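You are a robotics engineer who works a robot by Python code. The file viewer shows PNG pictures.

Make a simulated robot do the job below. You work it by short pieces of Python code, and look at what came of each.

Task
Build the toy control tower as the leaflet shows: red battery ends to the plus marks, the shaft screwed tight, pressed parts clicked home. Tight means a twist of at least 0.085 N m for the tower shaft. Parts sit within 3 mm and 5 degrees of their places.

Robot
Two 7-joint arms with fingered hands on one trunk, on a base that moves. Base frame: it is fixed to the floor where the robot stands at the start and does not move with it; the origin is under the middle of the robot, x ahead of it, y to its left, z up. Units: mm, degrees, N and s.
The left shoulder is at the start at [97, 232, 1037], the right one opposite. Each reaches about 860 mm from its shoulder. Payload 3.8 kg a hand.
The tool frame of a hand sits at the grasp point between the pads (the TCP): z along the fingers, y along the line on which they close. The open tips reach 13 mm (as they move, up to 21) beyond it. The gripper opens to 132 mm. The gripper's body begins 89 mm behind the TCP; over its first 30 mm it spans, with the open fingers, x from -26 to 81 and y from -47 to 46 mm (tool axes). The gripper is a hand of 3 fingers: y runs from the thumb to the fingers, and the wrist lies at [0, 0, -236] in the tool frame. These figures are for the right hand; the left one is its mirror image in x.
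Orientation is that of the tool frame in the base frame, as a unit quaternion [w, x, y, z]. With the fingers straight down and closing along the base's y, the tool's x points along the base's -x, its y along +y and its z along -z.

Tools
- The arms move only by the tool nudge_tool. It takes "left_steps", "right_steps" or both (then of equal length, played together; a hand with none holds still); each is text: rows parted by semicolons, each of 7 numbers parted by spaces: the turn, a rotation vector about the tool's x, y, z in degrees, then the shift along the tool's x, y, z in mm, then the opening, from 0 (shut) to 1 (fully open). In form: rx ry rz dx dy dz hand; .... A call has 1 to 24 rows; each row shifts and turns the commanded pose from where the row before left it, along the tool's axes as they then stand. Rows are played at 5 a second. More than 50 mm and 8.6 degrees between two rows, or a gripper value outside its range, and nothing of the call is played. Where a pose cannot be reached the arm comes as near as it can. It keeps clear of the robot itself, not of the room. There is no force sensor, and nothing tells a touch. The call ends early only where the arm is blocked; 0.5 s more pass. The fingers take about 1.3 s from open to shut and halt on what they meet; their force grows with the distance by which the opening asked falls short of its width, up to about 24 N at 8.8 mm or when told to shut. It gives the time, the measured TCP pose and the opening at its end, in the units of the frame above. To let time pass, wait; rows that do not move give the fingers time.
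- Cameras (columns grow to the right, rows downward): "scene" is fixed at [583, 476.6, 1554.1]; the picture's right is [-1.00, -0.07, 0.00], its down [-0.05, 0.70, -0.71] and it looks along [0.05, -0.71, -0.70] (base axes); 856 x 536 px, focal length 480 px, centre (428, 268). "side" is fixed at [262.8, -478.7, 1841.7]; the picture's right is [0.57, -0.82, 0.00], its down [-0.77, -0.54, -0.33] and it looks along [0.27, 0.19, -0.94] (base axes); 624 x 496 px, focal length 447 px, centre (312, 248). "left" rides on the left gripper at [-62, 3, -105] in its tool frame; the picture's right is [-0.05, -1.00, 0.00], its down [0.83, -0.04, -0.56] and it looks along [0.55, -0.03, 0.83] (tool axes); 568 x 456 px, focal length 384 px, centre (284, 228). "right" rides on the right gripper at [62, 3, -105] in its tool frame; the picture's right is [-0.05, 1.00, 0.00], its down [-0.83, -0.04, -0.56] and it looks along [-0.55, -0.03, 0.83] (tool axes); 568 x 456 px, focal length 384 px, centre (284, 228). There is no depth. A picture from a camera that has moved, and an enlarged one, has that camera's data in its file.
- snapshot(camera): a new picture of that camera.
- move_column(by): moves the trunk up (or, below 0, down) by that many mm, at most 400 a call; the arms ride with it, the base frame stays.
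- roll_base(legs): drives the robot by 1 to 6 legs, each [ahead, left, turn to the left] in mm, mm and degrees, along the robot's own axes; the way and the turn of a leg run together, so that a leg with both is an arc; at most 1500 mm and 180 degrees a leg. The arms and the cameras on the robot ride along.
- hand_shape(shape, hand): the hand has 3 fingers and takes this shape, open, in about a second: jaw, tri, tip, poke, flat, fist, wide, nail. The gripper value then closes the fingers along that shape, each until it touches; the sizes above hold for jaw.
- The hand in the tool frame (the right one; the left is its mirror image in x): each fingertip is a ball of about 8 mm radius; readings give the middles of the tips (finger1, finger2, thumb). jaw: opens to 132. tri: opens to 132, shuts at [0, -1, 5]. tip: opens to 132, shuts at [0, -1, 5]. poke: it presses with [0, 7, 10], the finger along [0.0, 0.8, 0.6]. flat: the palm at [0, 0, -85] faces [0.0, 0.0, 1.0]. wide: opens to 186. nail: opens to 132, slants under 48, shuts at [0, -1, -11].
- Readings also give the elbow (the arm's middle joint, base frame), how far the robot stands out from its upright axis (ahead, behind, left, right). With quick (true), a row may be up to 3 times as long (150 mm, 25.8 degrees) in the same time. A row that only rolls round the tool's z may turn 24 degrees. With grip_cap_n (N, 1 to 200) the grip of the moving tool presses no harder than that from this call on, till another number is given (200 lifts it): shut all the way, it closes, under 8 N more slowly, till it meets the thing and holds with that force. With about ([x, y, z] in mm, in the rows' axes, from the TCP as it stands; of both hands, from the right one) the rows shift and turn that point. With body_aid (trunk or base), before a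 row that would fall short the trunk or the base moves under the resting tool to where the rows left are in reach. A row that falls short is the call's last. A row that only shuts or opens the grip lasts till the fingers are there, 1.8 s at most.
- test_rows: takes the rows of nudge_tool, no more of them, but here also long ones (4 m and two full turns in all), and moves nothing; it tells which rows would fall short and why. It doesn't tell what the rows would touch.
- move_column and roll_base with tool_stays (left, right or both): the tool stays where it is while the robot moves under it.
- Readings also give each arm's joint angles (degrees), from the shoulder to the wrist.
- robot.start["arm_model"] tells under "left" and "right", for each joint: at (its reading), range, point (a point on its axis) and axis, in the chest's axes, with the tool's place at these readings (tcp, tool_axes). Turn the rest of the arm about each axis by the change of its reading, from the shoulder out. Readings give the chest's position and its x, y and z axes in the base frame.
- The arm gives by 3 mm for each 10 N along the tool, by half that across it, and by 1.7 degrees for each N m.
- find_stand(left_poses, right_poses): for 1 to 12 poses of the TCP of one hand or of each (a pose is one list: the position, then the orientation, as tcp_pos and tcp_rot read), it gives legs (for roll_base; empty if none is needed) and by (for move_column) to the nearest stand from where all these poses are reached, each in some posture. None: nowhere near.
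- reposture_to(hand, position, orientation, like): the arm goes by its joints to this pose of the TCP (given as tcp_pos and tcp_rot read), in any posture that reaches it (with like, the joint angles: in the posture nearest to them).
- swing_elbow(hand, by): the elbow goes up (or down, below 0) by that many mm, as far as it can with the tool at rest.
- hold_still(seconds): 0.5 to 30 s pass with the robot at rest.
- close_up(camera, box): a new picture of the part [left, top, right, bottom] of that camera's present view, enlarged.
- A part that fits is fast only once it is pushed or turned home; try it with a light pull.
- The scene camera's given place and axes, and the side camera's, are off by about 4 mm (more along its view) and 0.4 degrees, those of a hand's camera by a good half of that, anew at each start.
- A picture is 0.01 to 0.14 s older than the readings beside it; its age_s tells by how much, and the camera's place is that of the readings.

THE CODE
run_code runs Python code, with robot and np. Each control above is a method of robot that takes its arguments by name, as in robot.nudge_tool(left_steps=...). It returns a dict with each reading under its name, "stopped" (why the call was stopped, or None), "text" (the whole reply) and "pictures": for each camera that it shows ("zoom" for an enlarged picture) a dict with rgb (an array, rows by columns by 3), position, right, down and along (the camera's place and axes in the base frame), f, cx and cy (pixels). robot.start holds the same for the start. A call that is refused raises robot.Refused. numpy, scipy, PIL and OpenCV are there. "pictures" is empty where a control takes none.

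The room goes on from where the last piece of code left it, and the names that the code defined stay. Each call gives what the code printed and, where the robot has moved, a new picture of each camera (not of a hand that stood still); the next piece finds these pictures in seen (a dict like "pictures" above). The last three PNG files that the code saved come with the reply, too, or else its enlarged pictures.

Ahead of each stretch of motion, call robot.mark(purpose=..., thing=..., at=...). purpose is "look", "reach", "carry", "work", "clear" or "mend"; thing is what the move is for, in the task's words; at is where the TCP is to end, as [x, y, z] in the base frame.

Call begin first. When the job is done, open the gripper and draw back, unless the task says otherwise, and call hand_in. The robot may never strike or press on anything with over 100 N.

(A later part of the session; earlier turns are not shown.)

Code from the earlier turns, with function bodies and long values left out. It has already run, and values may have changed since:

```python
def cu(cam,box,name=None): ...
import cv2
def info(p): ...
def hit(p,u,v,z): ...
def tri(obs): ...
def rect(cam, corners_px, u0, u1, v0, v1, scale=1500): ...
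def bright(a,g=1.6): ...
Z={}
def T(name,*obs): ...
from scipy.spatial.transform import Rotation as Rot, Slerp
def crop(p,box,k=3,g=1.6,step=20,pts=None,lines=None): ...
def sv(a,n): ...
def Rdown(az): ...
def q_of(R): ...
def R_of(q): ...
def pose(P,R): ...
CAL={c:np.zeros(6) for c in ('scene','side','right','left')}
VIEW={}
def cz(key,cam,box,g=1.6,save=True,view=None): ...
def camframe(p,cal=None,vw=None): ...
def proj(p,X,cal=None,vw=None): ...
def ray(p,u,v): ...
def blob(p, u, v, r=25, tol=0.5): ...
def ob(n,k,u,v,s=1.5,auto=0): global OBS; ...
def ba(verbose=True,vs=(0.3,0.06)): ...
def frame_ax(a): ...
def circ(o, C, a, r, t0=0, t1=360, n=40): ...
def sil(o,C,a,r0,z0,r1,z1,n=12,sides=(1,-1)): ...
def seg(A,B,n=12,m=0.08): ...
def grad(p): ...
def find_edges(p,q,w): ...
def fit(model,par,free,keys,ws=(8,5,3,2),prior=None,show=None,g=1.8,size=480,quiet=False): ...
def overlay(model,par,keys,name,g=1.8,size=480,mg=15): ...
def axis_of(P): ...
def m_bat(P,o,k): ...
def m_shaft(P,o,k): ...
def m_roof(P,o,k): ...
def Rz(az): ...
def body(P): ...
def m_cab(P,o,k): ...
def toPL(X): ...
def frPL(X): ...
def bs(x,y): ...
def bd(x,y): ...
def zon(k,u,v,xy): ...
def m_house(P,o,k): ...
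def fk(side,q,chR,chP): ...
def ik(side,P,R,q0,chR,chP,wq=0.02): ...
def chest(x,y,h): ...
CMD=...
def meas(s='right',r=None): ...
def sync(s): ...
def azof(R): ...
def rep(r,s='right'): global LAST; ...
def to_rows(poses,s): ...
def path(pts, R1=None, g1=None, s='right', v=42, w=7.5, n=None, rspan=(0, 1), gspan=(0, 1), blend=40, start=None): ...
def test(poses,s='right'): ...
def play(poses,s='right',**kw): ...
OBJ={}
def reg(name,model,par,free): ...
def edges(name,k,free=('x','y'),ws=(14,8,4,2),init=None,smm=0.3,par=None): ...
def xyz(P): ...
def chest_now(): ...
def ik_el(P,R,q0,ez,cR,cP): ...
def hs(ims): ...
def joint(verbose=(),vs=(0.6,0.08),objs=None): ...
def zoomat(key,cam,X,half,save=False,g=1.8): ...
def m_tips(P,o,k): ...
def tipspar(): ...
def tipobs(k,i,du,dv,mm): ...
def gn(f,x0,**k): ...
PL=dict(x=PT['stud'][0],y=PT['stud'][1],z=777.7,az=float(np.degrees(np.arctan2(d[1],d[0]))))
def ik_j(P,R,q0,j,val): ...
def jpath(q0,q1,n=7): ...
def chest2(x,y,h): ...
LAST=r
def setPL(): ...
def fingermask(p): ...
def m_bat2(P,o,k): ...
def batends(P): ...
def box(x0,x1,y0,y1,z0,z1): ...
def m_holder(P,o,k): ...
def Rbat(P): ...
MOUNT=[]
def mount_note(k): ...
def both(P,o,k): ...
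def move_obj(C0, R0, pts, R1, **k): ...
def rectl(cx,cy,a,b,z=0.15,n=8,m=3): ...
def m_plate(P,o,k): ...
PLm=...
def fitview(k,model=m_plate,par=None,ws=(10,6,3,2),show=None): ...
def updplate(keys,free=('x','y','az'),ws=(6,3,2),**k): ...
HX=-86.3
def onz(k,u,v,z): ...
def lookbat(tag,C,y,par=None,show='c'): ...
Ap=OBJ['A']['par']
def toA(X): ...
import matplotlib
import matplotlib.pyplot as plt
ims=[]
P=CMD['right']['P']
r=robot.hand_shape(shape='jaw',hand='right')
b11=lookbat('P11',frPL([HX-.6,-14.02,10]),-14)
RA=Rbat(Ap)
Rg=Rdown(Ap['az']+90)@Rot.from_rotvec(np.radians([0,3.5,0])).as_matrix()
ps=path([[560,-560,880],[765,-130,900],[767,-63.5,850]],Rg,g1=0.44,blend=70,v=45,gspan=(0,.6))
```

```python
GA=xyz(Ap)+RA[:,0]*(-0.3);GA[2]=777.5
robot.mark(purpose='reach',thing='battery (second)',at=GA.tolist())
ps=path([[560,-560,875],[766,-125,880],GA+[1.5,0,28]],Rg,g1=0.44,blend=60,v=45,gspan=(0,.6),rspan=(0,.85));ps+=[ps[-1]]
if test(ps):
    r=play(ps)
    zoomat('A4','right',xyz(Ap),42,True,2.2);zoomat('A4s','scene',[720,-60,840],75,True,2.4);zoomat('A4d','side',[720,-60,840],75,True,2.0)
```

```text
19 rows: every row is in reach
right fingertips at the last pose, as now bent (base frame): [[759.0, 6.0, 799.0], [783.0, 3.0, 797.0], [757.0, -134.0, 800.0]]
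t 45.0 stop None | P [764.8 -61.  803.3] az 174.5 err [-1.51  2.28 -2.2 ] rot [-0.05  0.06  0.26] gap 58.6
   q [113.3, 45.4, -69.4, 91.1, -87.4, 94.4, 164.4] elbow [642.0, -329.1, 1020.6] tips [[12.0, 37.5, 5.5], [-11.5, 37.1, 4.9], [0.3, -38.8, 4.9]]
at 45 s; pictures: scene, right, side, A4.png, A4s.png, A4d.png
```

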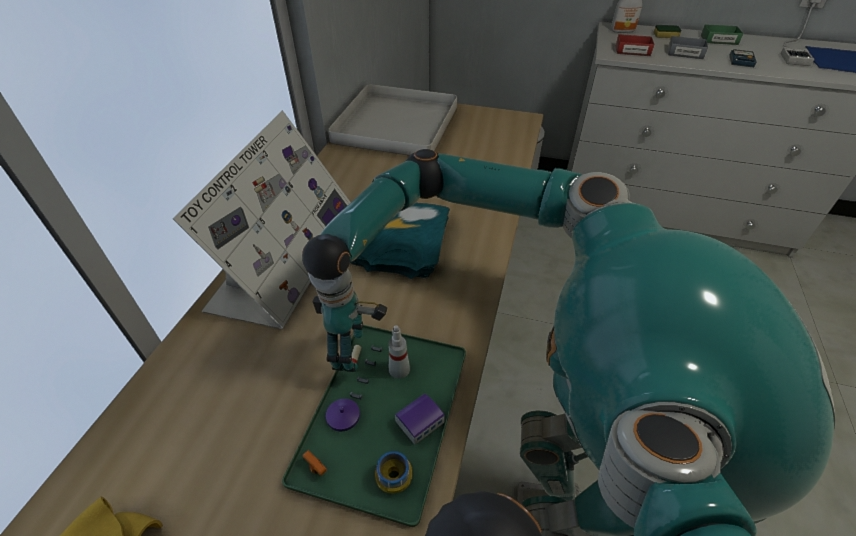

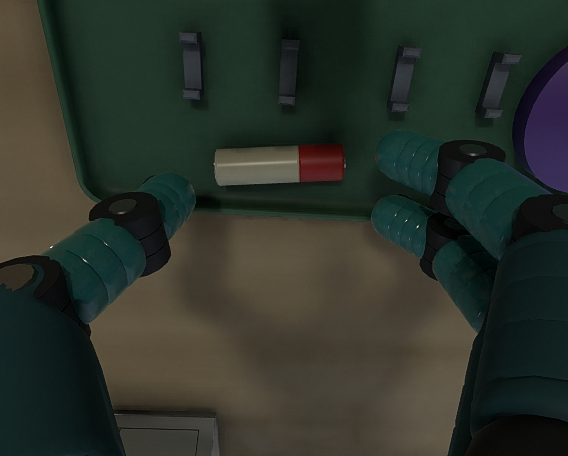

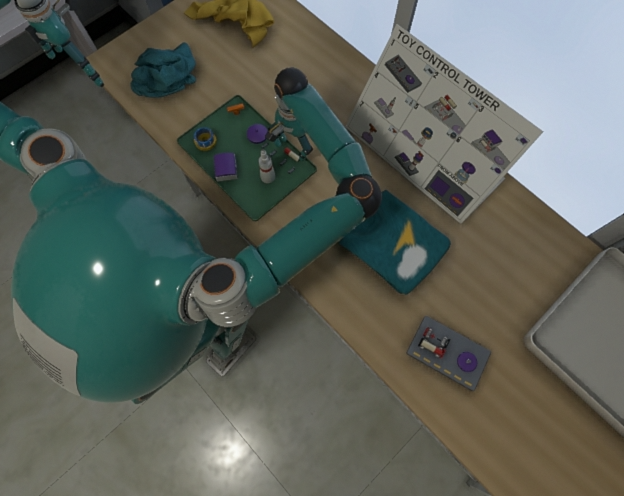

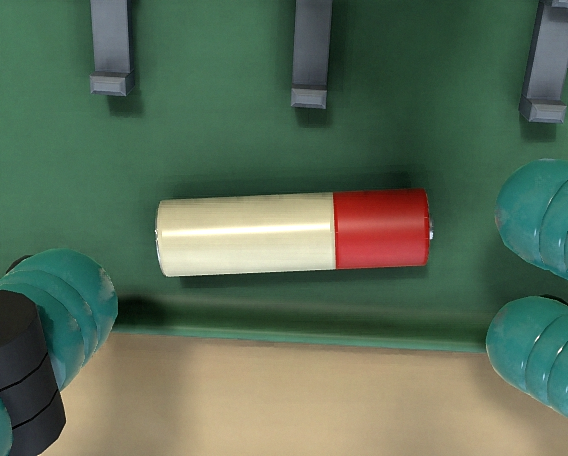

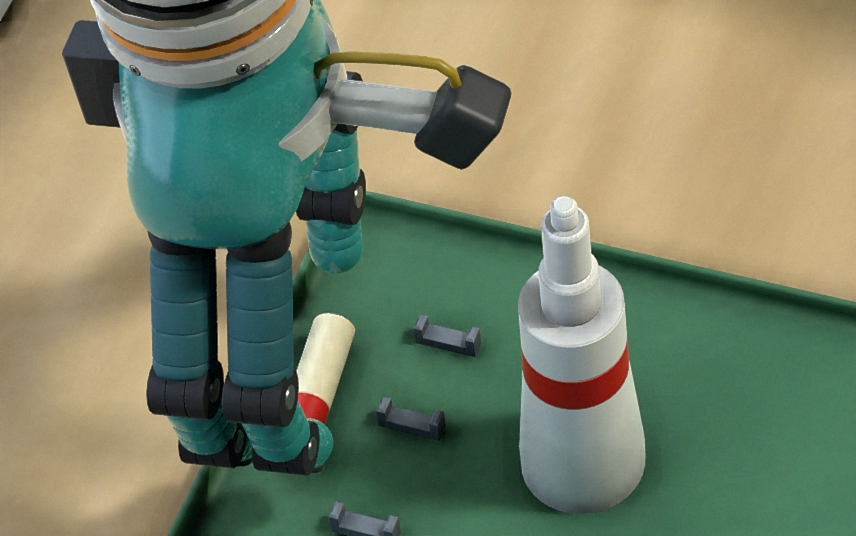

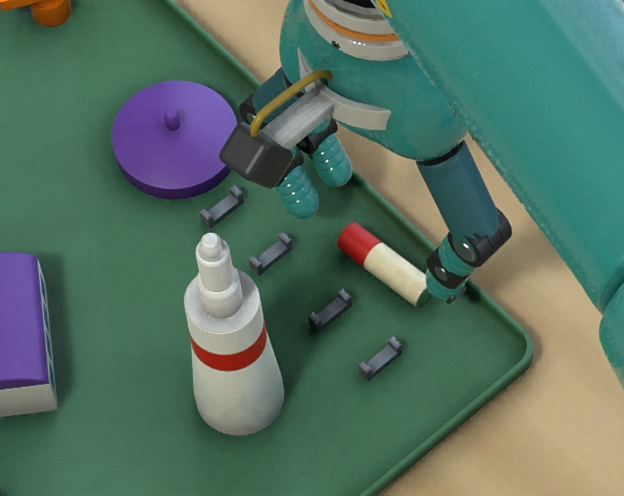

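```python
print(mount_note('A4'),np.mean(MOUNT,0))
fingermask(Z['A4']);edges('A','A4',free=('x','y','z'));zoomat('A4w','right',xyz(Ap)+[0,30,0],100)
joint(objs=['A']);Ap=OBJ['A']['par']
print('c3 post',toA(tri([(Z['A4'],545,113),(Z['A4d'],236,193)])[0]))
def tcp_from_cam(k):
    o,Rc=camframe(Z[k]);R=meas()[1];return o-R@MT
Rc_=R_of(LAST['right_tcp_rot']).T@np.stack([Z['A4']['right'],Z['A4']['down'],Z['A4']['along']],1)
MT=np.array([61.8,3.3,-104.5])+Rc_@CAL['right'][:3];print(MT)
Pt=tcp_from_cam('A4');print('tcp by camera',Pt,'cmd',CMD['right']['P'],'read',meas()[0])
zoomat('A4s2','scene',[765,-63,790],40);zoomat('A4d2','side',[765,-63,790],40)
def m_tips(P,o,k):
    ls=[]
    for t,r_ in zip(P['tips'],(8,8,9.2)):
        C=xyz(P)+P['R']@np.array(t);ls.append(circ(C+np.array([0,0,1e3]),C,o-C,r_,0,360,40))
    return ls
tp=dict(tipspar(),x=Pt[0],y=Pt[1],z=Pt[2])
sv(overlay(m_tips,tp,['A4','A4s2','A4d2'],None,g=2.4,size=450),'a')
print(toA(Pt+np.array(tp['tips'])@tp['R'].T))
```

```text
[  60.79    4.62 -104.34] [  61.06    3.85 -104.21]
A A4 shift {'x': 0.8, 'y': 1.55, 'z': 0.77} edges 73 / 82
bad sets (mm): {}
cost 50.7
scene [-0.94 -2.55  3.91  0.18 -0.05  0.  ] [1.09 1.16 0.96 0.07 0.06 0.06]
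side [-1.34  0.13 -3.81 -0.12  0.03 -0.04] [1.29 1.42 1.16 0.07 0.06 0.06]
right [ 0.08  1.81 -1.51 -0.12 -0.13  0.02] [0.36 0.43 0.68 0.06 0.06 0.07]
views [[-0.5, -0.0, 0.0], [0.4, 0.4, 0.2], [-0.0, 0.0, 0.1], [-1.4, -0.3, -0.7], [0.1, -0.1, -0.5], [0.3, 0.3, 0.1], [-1.0, -0.5, 0.0]]
  res lf2 lf_sc [2.97 0.82]
A {'x': 765.09, 'y': -62.77, 'z': 770.65, 'az': 84.28, 'r': 7.09, 'L': 48.88, 'b': 7.46} sd [0.34 0.35 0.68]
c3 post [ 21.4  -51.87 102.53]
[  61.13    3.35 -106.76]
tcp by camera [765.34 -60.72 802.78] cmd [766.31 -63.28 805.5 ] read [764.8 -61.  803.3]
[[ 39.5  -12.45  27.34]
 [ 39.2   11.04  26.48]
 [-36.75  -0.39  27.29]]
at 45 s; pictures: a.png
```

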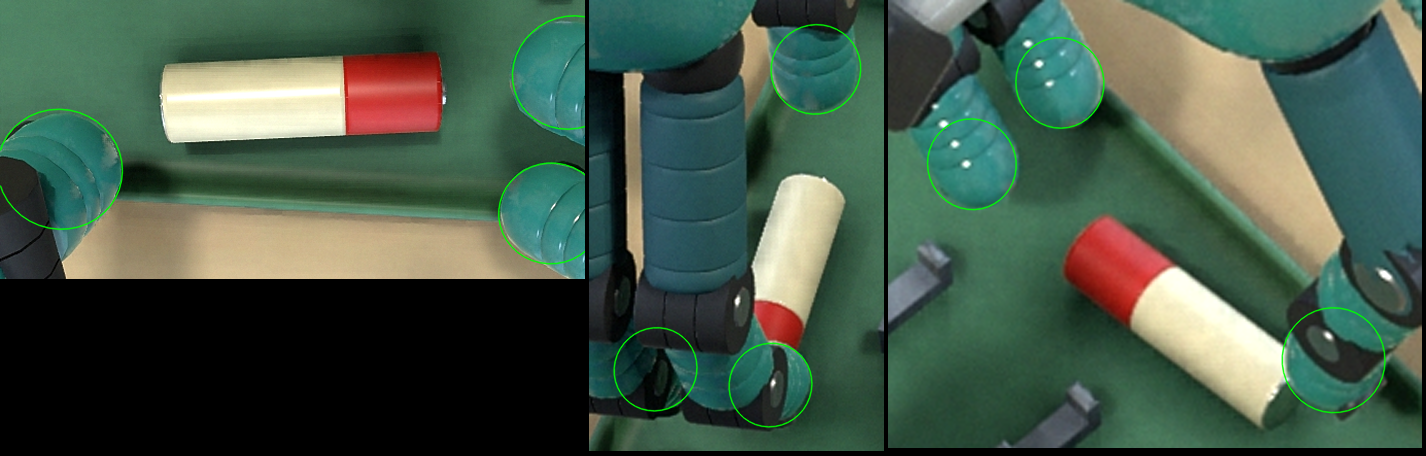

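```python
print('c3',toA(hit(Z['A4'],545,113,773.3)))
RA=Rbat(Ap);R=CMD['right']['R']
P=CMD['right']['P']+RA[:,0]*(-2.85)+RA[:,1]*0.5+[0,0,-24.9]
ps=path([P+[0,0,12],P],g1=53/132,n=6,gspan=(0,.5),blend=6);ps+=[ps[-1],(P,R,0.0),(P,R,0.0)]
r=play(ps,grip_cap_n=3)
zoomat('A5','right',xyz(Ap),42,True,2.2);zoomat('A5d','side',[765,-63,780],40,True,2.0)
```

```text
c3 [ 43.65 -20.54   2.65]
t 47.4 stop None | P [764.3 -64.9 778.9] az 174.6 err [-2.22  1.26 -1.7 ] rot [-0.05 -0.05  0.37] gap 43.2
   q [111.0, 45.6, -70.4, 91.5, -89.3, 92.4, 163.9] elbow [643.6, -332.8, 1007.6] tips [[12.2, 29.6, 4.0], [-12.5, 30.0, 4.7], [-0.4, -30.1, 4.3]]
at 47 s; pictures: scene, right, side, A5.png, A5d.png
```

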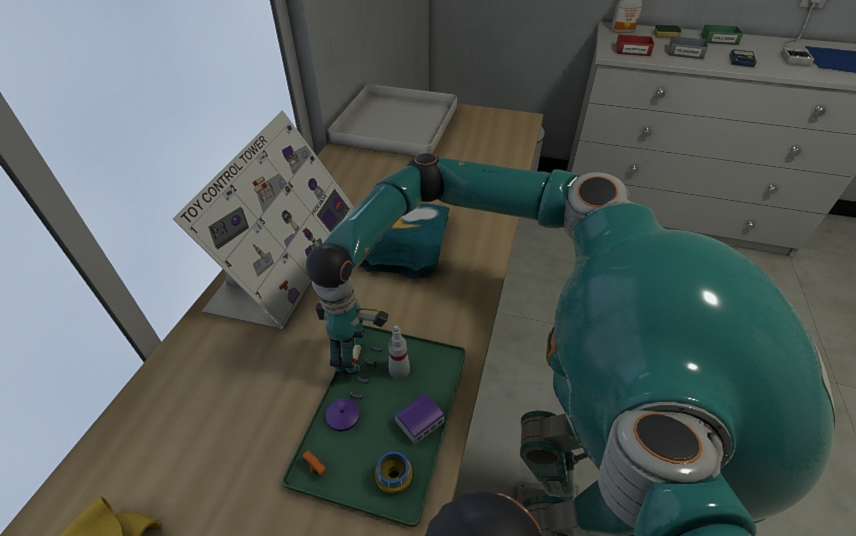

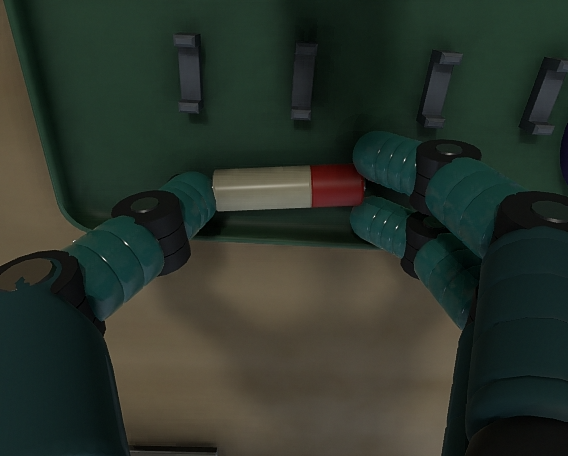

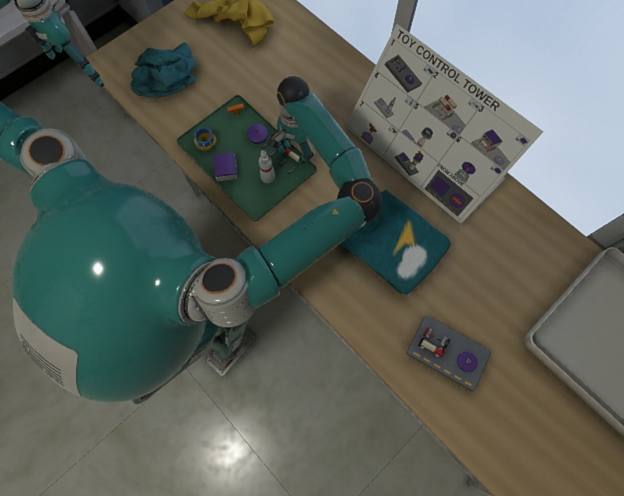

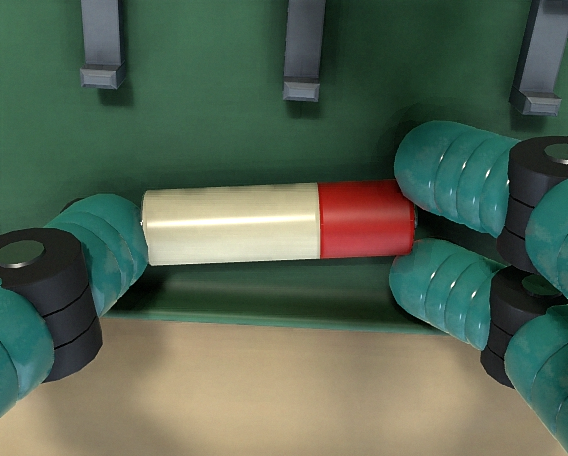

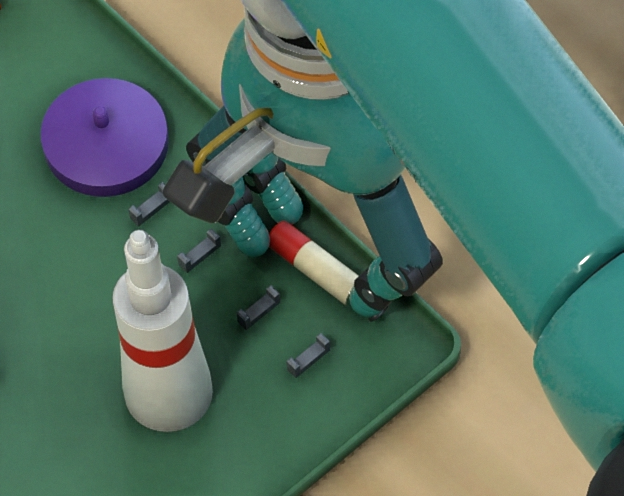

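```python
def inhand(k,model,par,free,ws=(12,8,4,2),show=None):
    fingermask(Z[k]);b=fit(model,par,free,[k],ws=ws,show=show,g=2.2,quiet=True);Pt=tcp_from_cam(k);R=meas()[1];return b,R.T@(xyz(b)-Pt)
b,t=inhand('A5',m_bat,Ap,['x','y','z','az']);print('battery in tool',t,'world',xyz(b),b['az'])
robot.mark(purpose='carry',thing='battery (second)',at=frPL([HX,14,28]).tolist())
P=CMD['right']['P']
r=play(path([P+[1,-2,22]],n=4))
zoomat('A6','right',CMD['right']['P']+[0,0,-7],42,True,2.2)
b,t=inhand('A6',m_bat,dict(b,z=b['z']+22,x=b['x']+1,y=b['y']-2),['x','y','z','az','el'] if 'el' in b else ['x','y','z','az']);print('battery in tool',t,'world',xyz(b),b['az'])
```

```text
battery in tool [0.16 1.51 9.18] world [764.38 -63.83 769.13] 84.41834827888991
t 48.6 stop None | P [766.8 -66.9 801.9] az 174.6 err [-0.72  1.26 -0.7 ] rot [ 0.06 -0.06  0.37] gap 42.6
   q [112.8, 46.3, -69.2, 91.4, -87.5, 94.4, 163.6] elbow [642.7, -331.1, 1024.2] tips [[12.2, 29.6, 4.0], [-12.5, 30.0, 4.7], [-0.4, -30.1, 4.3]]
battery in tool [-0.02  2.15  9.47] world [766.42 -64.97 792.02] 84.39382161539743
at 49 s; pictures: scene, right, side, A6.png
```

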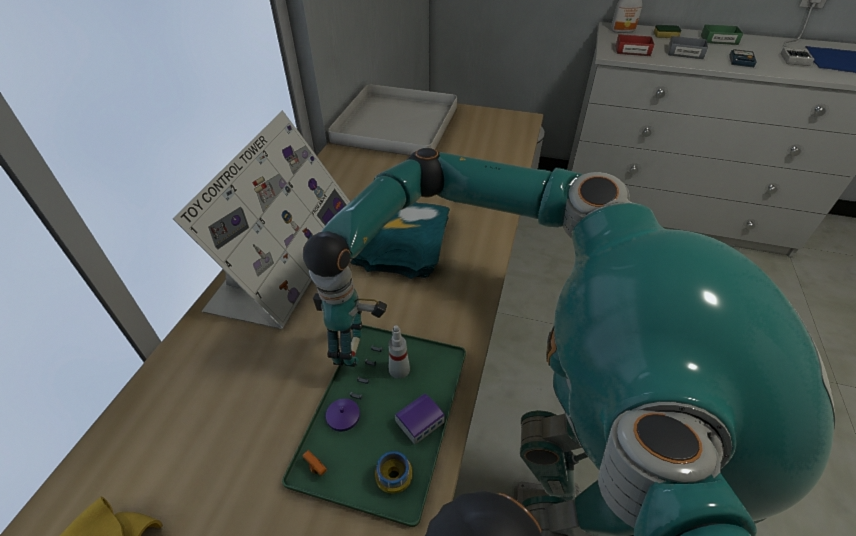

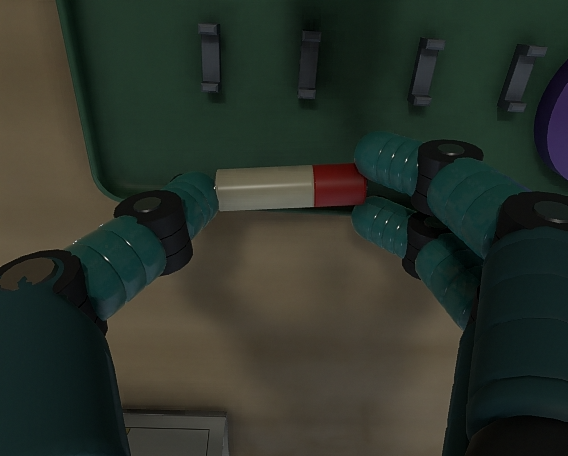

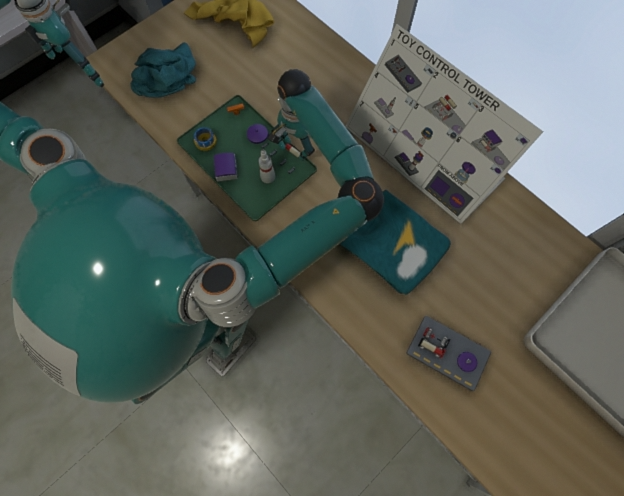

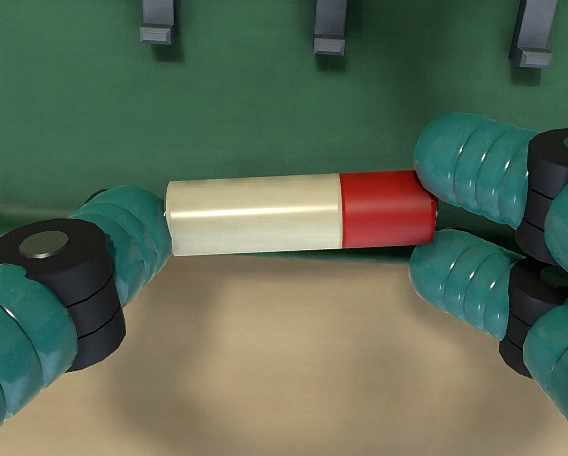

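```python
for k,c in (('P11',[524.1,-635.6,837.74]),('P2',[523.07,-634.6,825.7])):
    print(camframe(Z[k])[0]-Rdown(-85.1)@MT-c)
OFF=np.mean([camframe(Z[k])[0]-Rdown(-85.1)@MT-c for k,c in (('P11',[524.1,-635.6,837.74]),('P2',[523.07,-634.6,825.7]))],0)
Rp=Rdown(PL['az']-90-0.2);tb=np.array([0,2.1,8.3])
Pg=frPL([HX+.6,14.02,27])-Rp@tb-OFF;print(Pg)
ps=path([[762,-150,848],Pg+[12,55,36],Pg],Rp,blend=50,v=48,rspan=(.1,.8));ps+=[ps[-1]]
if test(ps):
    r=play(ps)
    zoomat('Q1','right',frPL([HX,14,24]),42,True,2.2);zoomat('Q1s','scene',frPL([HX,0,25]),30,True,2.4);zoomat('Q1w','right',frPL([HX,0,5]),65);zoomat('Q1d','side',frPL([HX,0,20]),40,True)
```

```text
[-1.11 -0.64 -2.25]
[-1.94  1.52 -0.97]
[ 553.79 -636.41  814.65]
17 rows: every row is in reach
right fingertips at the last pose, as now bent (base frame): [[539.0, -607.0, 807.0], [563.0, -605.0, 807.0], [556.0, -666.0, 808.0]]
t 52.4 stop None | P [ 553.8 -634.8  813.1] az -175.3 err [ 0.01  1.61 -1.55] rot [-0.    0.    0.11] gap 41.8
   q [89.5, 129.0, -85.3, 96.2, -65.2, 68.4, 69.0] elbow [289.3, -529.9, 1147.1] tips [[12.2, 29.6, 4.0], [-12.5, 30.0, 4.7], [0.0, -29.2, 3.7]]
at 52 s; pictures: scene, right, side, Q1.png, Q1s.png, Q1d.png
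```

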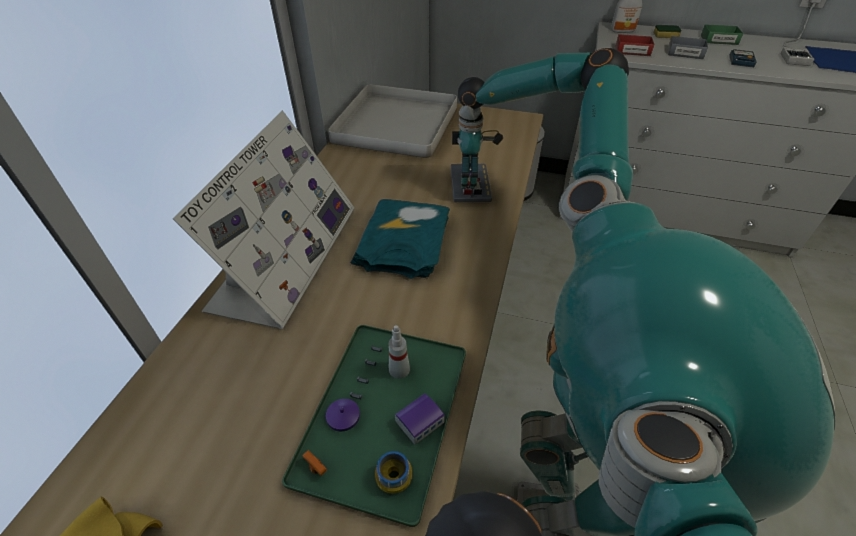

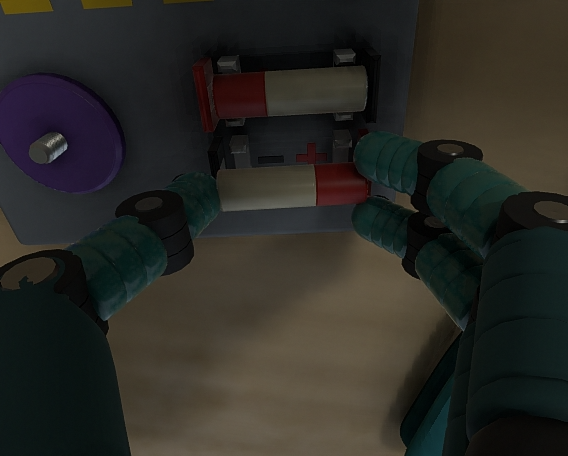

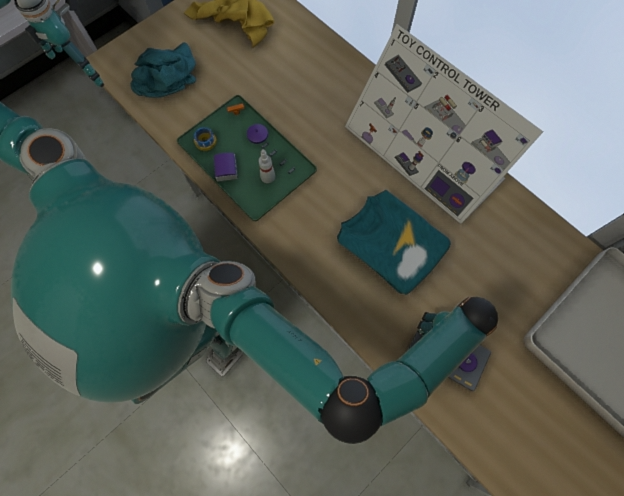

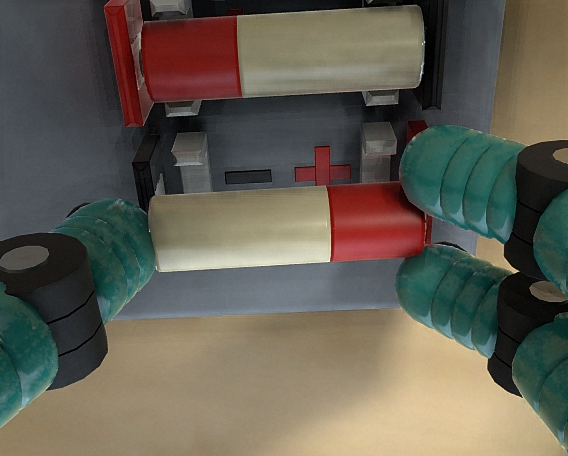

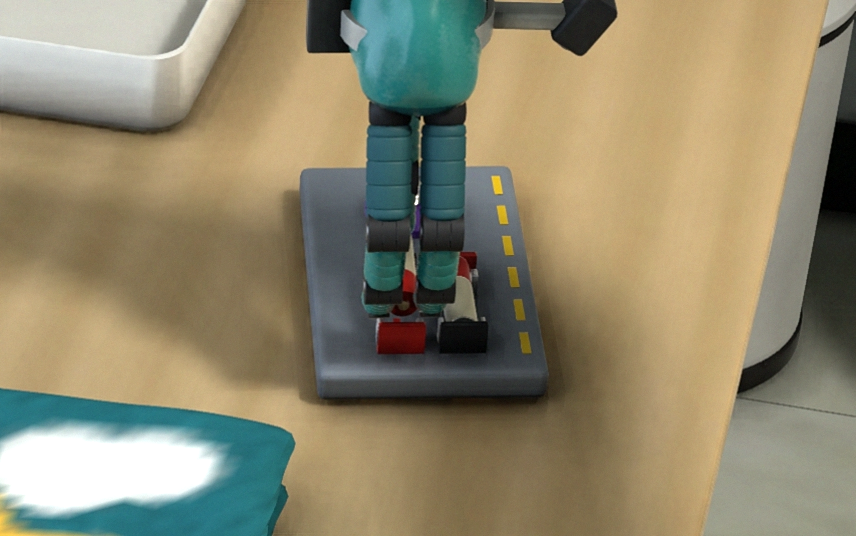

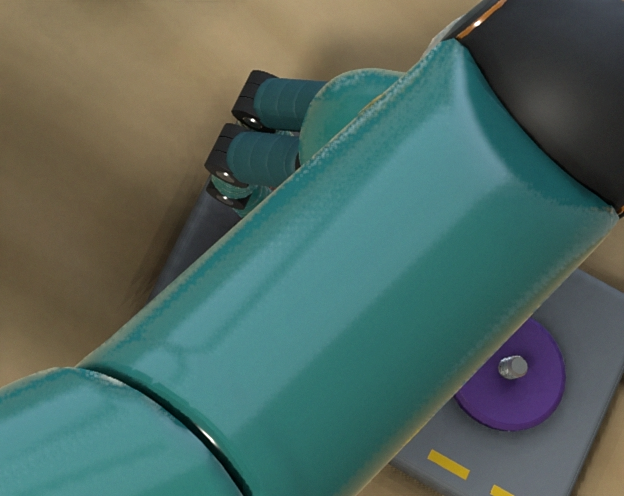

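```python
for k in('Q1','Q1w','Q1s'): fingermask(Z[k])
updplate(['Q1s'],free=('x','y'))
def m_pl_b(P,o,k): return m_plate(P,o,k)+m_bat(b11,o,k)
zoomat('Q1f','right',frPL([HX,0,5]),200);fingermask(Z['Q1f'])
fitview('Q1w',m_pl_b,show='a')
sv(crop(Z['Q1s'],[350,230,500,360],5,2.4,20),'b')
C=frPL([HX+.6,14.02,27])
def m_batA(P,o,k):
    ls=m_bat(P,o,k);return ls
a1=fit(m_bat,dict(Ap,x=C[0],y=C[1],z=C[2],az=PL['az']+180,el=0),['x','y','z','az','el'],['Q1'],ws=(12,8,4,2),show='c',g=2.2)
print(toPL(np.array(batends(a1))))
print('tcp',toPL(tcp_from_cam('Q1')),tcp_from_cam('Q1')-CMD['right']['P'],'in tool',meas()[1].T@(xyz(a1)-tcp_from_cam('Q1')))
```

```text
plate moved {'x': 0.55, 'y': -0.13}
view Q1w [-0.55 -3.66 -1.06 -1.75  0.   -0.01] med 0.16 n 135
{'x': 551.24, 'y': -633.46, 'z': 802.83, 'az': 94.18, 'el': -2.48} sd [0.18 0.08 0.31 0.53 0.89] med 0.12 n 62
[[ -61.94   12.4    26.14]
 [ -86.36   12.66   25.09]
 [-110.79   12.92   24.03]]
tcp [-84.3    9.49  32.92] [-5.54  0.62 -3.99] in tool [-3.17  2.07  7.84]
at 52 s; pictures: a.png, b.png, c.png
```

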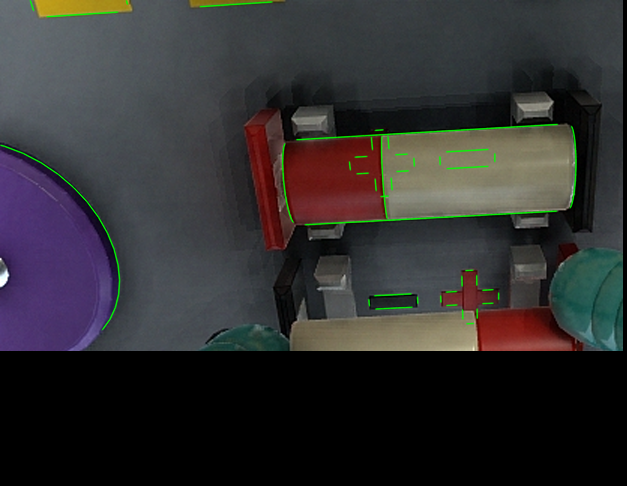

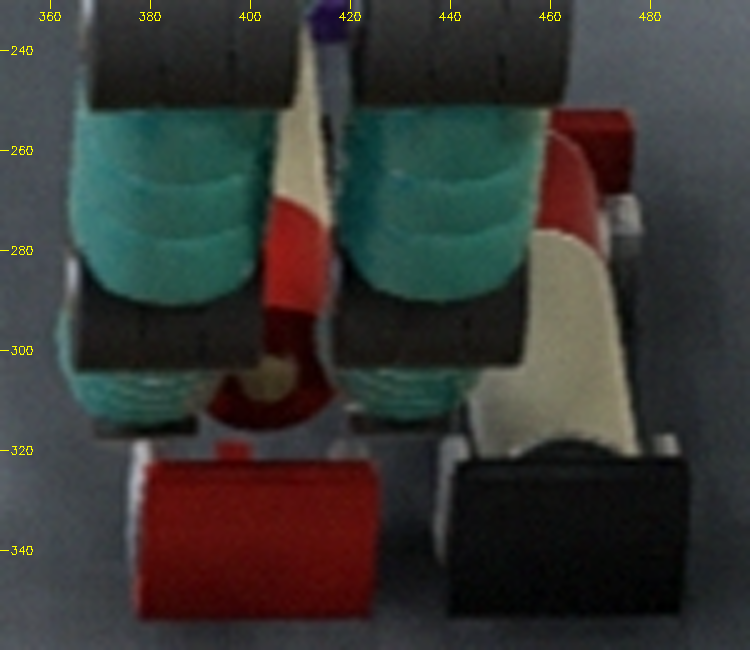

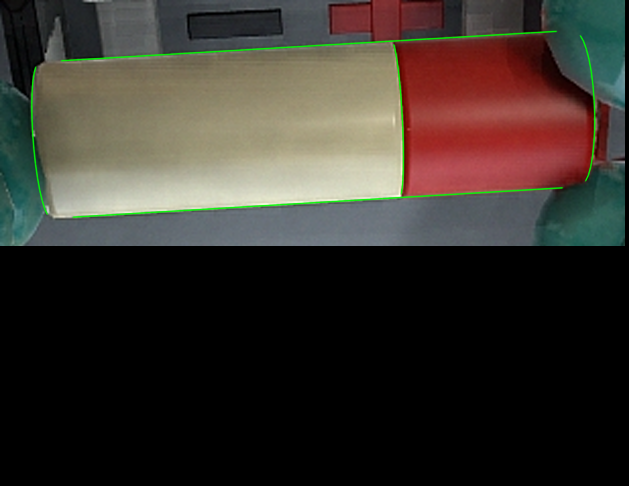

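```python
def irls(fd,fp,x,fs,it=6):
    x=np.array(x,float)
    for i in range(it):
        r=fd(x);w=1/np.sqrt(1+(r/fs)**2);f=lambda y:np.r_[fd(y)*w,fp(y)];r0=f(x)
        J=np.stack([(f(x+1e-3*e)-r0)/1e-3 for e in np.eye(len(x))],1);x=x+np.linalg.lstsq(J,-r0,rcond=None)[0]
    return x,fd(x),np.sqrt(np.diag(np.linalg.pinv(J.T@J)))
def fitview(k,model=m_plate,par=None,ws=(10,6,3,2),show=None):
    par=par or PLm;v=Z[k]['view'];x=np.zeros(6)
    for w in ws:
        VIEW[v]=x;o=camframe(Z[k])[0];ls=model(par,o,k);E=[find_edges(Z[k],proj(Z[k],l),w) for l in ls]
        e,n,ok=[np.concatenate([a[i] for a in E]) for i in range(3)];X=np.vstack(ls)
        x,r,_=irls(lambda x:((proj(Z[k],X,None,{v:x})-e)*n).sum(1)[ok],lambda x:1.5*x/np.repeat([.9,.1],3),x,max(.7,w/4))
    VIEW[v]=x;print('view',k,x,'med',round(float(np.median(abs(r))),2),'n',ok.sum())
    if show: overlay(model,par,[k],show,2.2)
def fit(model,par,free,keys,ws=(8,5,3,2),prior=None,show=None,g=1.8,size=480,quiet=False,pts=None):
    par=dict(par);prior=prior or {};p0=np.array([par[n] for n in free],float);sg=np.array([prior.get(n,50) for n in free])
    org={k:camframe(Z[k])[0] for k in keys}
    for w in ws:
        E={}
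        for k in keys:
            L_=[find_edges(Z[k],proj(Z[k],l),w) for l in model(par,org[k],k)];E[k]=[np.concatenate([a[i] for a in L_]) for i in range(3)]
        def fd(x):
            pp=dict(par);pp.update(zip(free,x))
            return np.concatenate([((proj(Z[k],np.vstack(model(pp,org[k],k)))-E[k][0])*E[k][1]).sum(1)[E[k][2]] for k in keys])
        def fp(x):
            pp=dict(par);pp.update(zip(free,x));return np.r_[2*(x-p0)/sg,pts(pp) if pts else []]
        x,r,sd_=irls(fd,fp,[par[n] for n in free],max(.7,w/4),4);par.update(zip(free,map(float,x)))
    if not quiet: print({n:round(par[n],2) for n in free},'sd',sd_,'med',round(float(np.median(abs(r))),2),'n',len(r))
    if show: overlay(model,par,keys,show,g,size)
    return par
def m_dash(P,o,k): return m_plate(dict(P,marks=0,disc=0),o,k)
for k in('base_sc','P7s2','P9s','P11s','Q1s'):
    p=fit(m_dash,PLm,['x','y','az'],[k],ws=(4,2),quiet=True);print(k,round(p['x'],2),round(p['y'],2),round(p['az'],2))
PLm.update(p);PL.update({f:PLm[f] for f in('x','y','z','az')})
fitview('Q1w',m_plate,show='a')
nub=lambda pp:3*(proj(Z['Q1s'],batends(pp)[2]+(batends(pp)[2]-batends(pp)[1])/24.45*1.2)-[404,305.3])
a1=fit(m_bat,dict(Ap,x=C[0],y=C[1],z=C[2],az=PL['az']+180,el=0),['x','y','z','az','el'],['Q1'],ws=(12,8,4,2),show='c',g=2.2,pts=nub)
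print(toPL(np.array(batends(a1))),nub(a1)/3)
print('tcp',toPL(tcp_from_cam('Q1')),tcp_from_cam('Q1')-CMD['right']['P'],'in tool',meas()[1].T@(xyz(a1)-tcp_from_cam('Q1')))
bb=fit(m_bat,b11,['x','y'],['Q1w'],ws=(6,3,2));print(toPL(xyz(bb)))
```

```text
base_sc 545.15 -720.08 -85.19
P7s2 545.76 -720.49 -85.22
P9s 545.74 -720.51 -85.23
P11s 545.76 -720.58 -85.22
Q1s 545.84 -720.57 -85.22
view Q1w [-0.45  0.87 -0.19 -0.02 -0.02  0.01] med 0.2 n 74
{'x': 551.99, 'y': -633.37, 'z': 802.74, 'az': 94.27, 'el': -2.31} sd [0.1  0.06 0.2  0.27 0.51] med 0.11 n 55
[[ -61.96   13.18   25.98]
 [ -86.39   13.4    25.  ]
 [-110.82   13.62   24.01]] [-0.07 -0.05]
tcp [-84.17  13.73  34.7 ] [-1.29  0.86 -2.21] in tool [0.33 2.22 9.7 ]
{'x': 524.9, 'y': -635.13} sd [0.04 0.05] med 0.15 n 66
[-86.89 -13.75  10.1 ]
at 52 s; pictures: a.png, c.png
```

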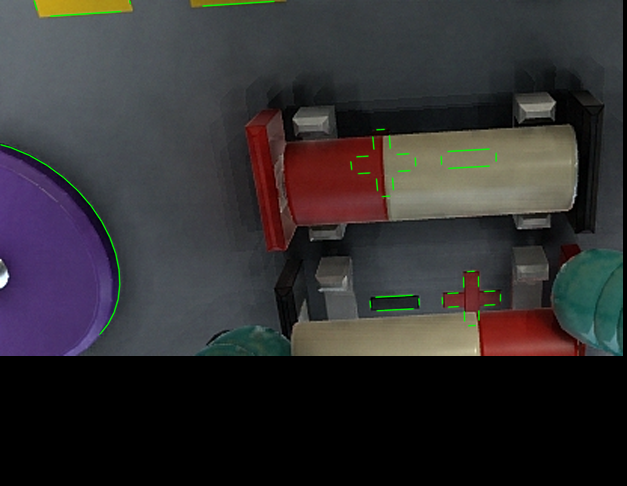

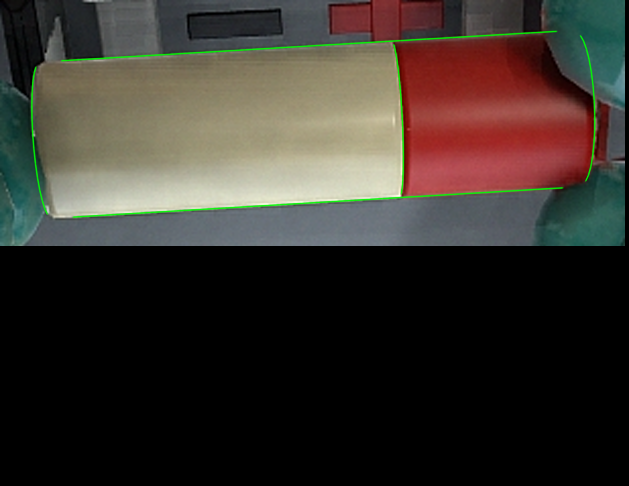

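```python
def dPL(d): return frPL(d)-frPL([0,0,0])
R=CMD['right']['R'];P=CMD['right']['P']+dPL([0.65,0.55,0]);P2=P+[0,0,-5.4]
ps=[(P+[0,0,-.5],R,0.0)]+path([P2],n=3,start=(P+[0,0,-.5],R,0.0))+[(P2,R,0.0),(P2,R,0.0),(P2,R,52/132),(P2,R,52/132)]
r=play(ps)
zoomat('Q2','right',frPL([HX,8,15]),45,True,2.2);zoomat('Q2s','scene',frPL([HX,0,25]),30,True,2.4)
```

```text
t 54.9 stop None | P [ 554.5 -638.7  808.9] az -175.3 err [ 0.11 -1.69 -0.35] rot [-0.12 -0.    0.11] gap 51.2
   q [89.2, 128.4, -85.7, 95.6, -65.2, 67.7, 68.7] elbow [292.7, -532.3, 1145.5] tips [[11.6, 31.8, 4.8], [-12.0, 31.6, 5.1], [-0.2, -34.8, 3.6]]
at 55 s; pictures: scene, right, side, Q2.png, Q2s.png
```

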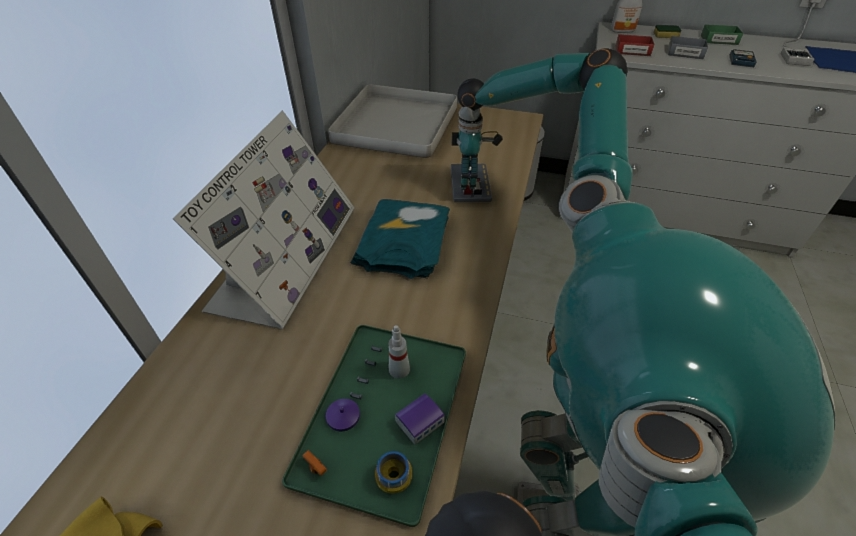

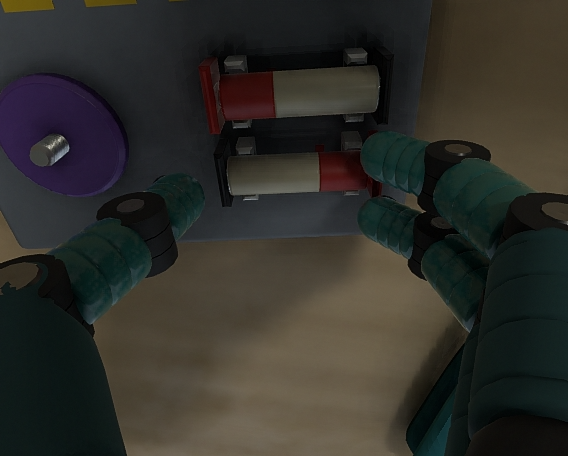

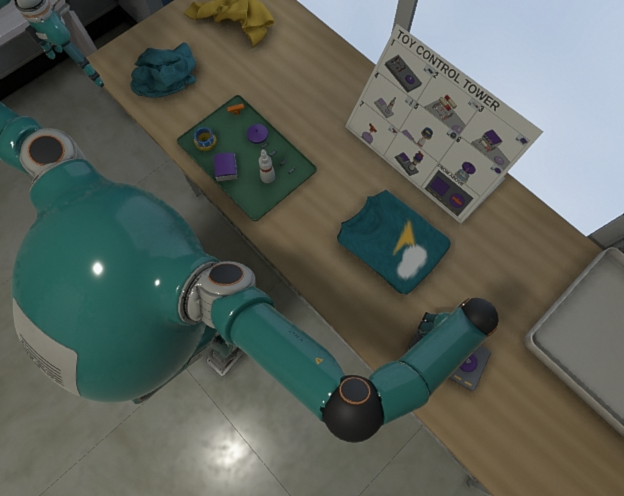

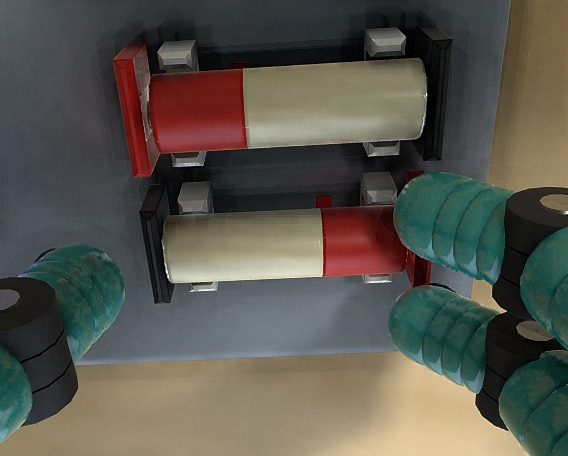

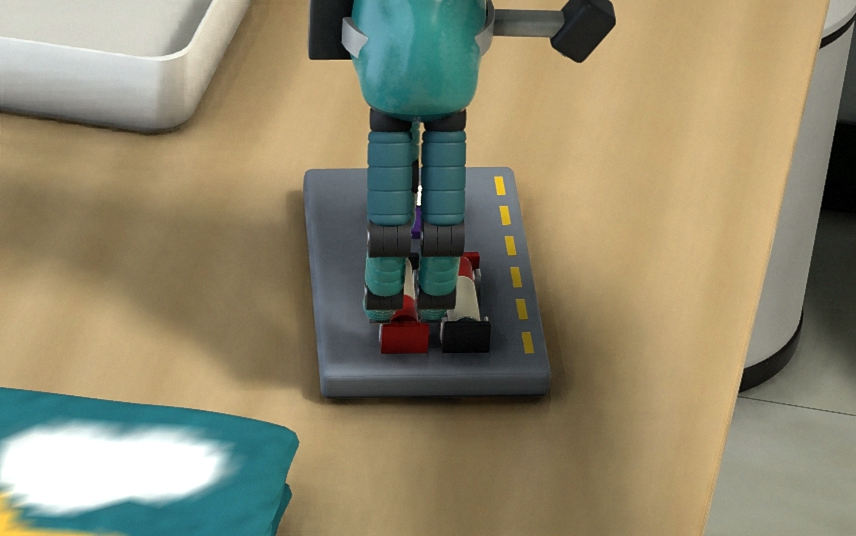

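```python
robot.mark(purpose='work',thing='battery (second), press home',at=frPL([HX-2,14,28]).tolist())
P=CMD['right']['P'];H=P+dPL([-2,0,6])
ps=path([H],n=2)+[(H,R,0.0)]
ps+=path([H+[0,0,-15]],start=(H,R,0.0),n=6);ps+=[ps[-1]]
r=play(ps,grip_cap_n=200)
print('TCP over plate',toPL(meas()[0]))
zoomat('Q3','right',frPL([HX,8,15]),45,True,2.2)
```

```text
t 59.1 stop None | P [ 553.5 -636.   806.1] az -175.6 err [-0.72 -0.99  5.85] rot [-0.56 -0.25 -0.24] gap 0.0
   q [88.6, 128.3, -85.8, 96.0, -65.2, 66.6, 69.0] elbow [292.7, -532.3, 1145.5] tips [[11.6, 2.9, 3.3], [-11.7, 2.0, 3.4], [0.4, 1.5, 0.4]]
TCP over plate [-83.64  14.68  28.36]
at 59 s; pictures: scene, right, side, Q3.png
```

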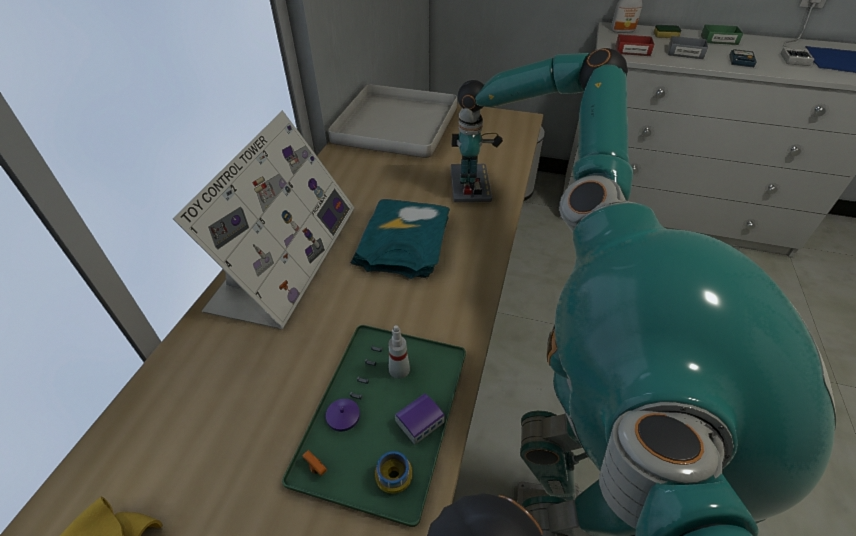

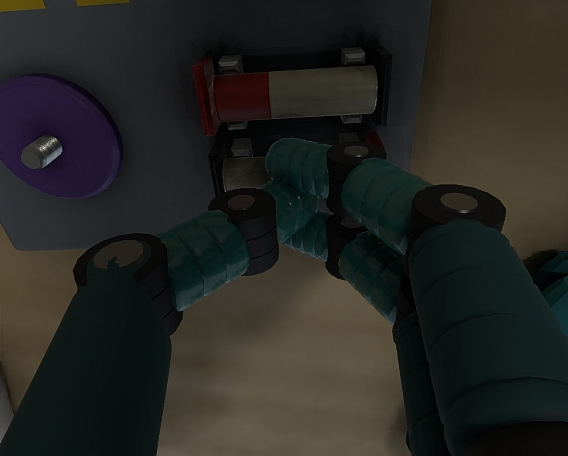

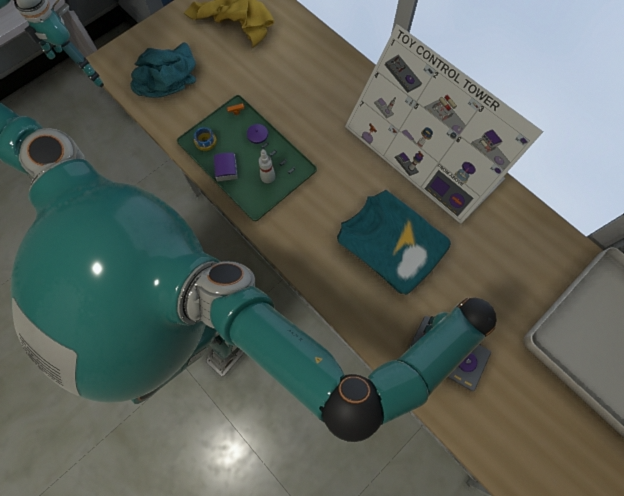

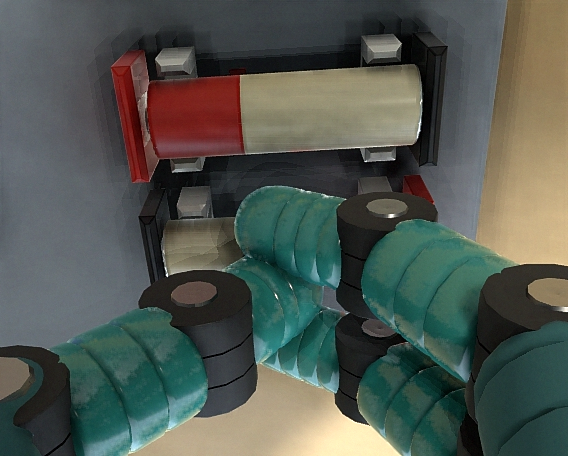

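```python
OFF=np.array([-1.2,1.2,-2.0])
Hp=OBJ['HS']['par'];GH=xyz(Hp)+[0,0,23];RH=Rdown(Hp['az']-180)
robot.mark(purpose='reach',thing='house',at=GH.tolist())
P=CMD['right']['P']
ps=path([P+[0,0,70],[600,-150,925],GH-OFF+[0,0,135],GH-OFF+[0,0,35]],RH,g1=76/132,blend=55,v=46,rspan=(.1,.8),gspan=(.1,.7));ps+=[ps[-1]]
if test(ps):
    r=play(ps)
    zoomat('H4','right',xyz(Hp)+[0,0,15],60,True,2.2);zoomat('H4s','scene',xyz(Hp)+[0,0,25],55,True,2.4);zoomat('Pd','side',frPL([-45,0,5]),45,True,1.7)
```

```text
22 rows: every row is in reach
right fingertips at the last pose, as now bent (base frame): [[616.0, 54.0, 820.0], [634.0, 69.0, 820.0], [625.0, 61.0, 823.0]]
t 63.7 stop None | P [626.6  62.1 820.9] az -137.2 err [-1.86  2.77 -3.38] rot [ 0.43  0.17 -0.1 ] gap 75.7
   q [123.2, 31.3, -74.6, 107.8, -85.4, 89.8, 148.6] elbow [655.2, -239.2, 1054.7] tips [[11.1, 46.4, 5.9], [-11.6, 46.1, 5.6], [0.1, -47.5, 4.1]]
at 64 s; pictures: scene, right, side, H4.png, H4s.png, Pd.png
```

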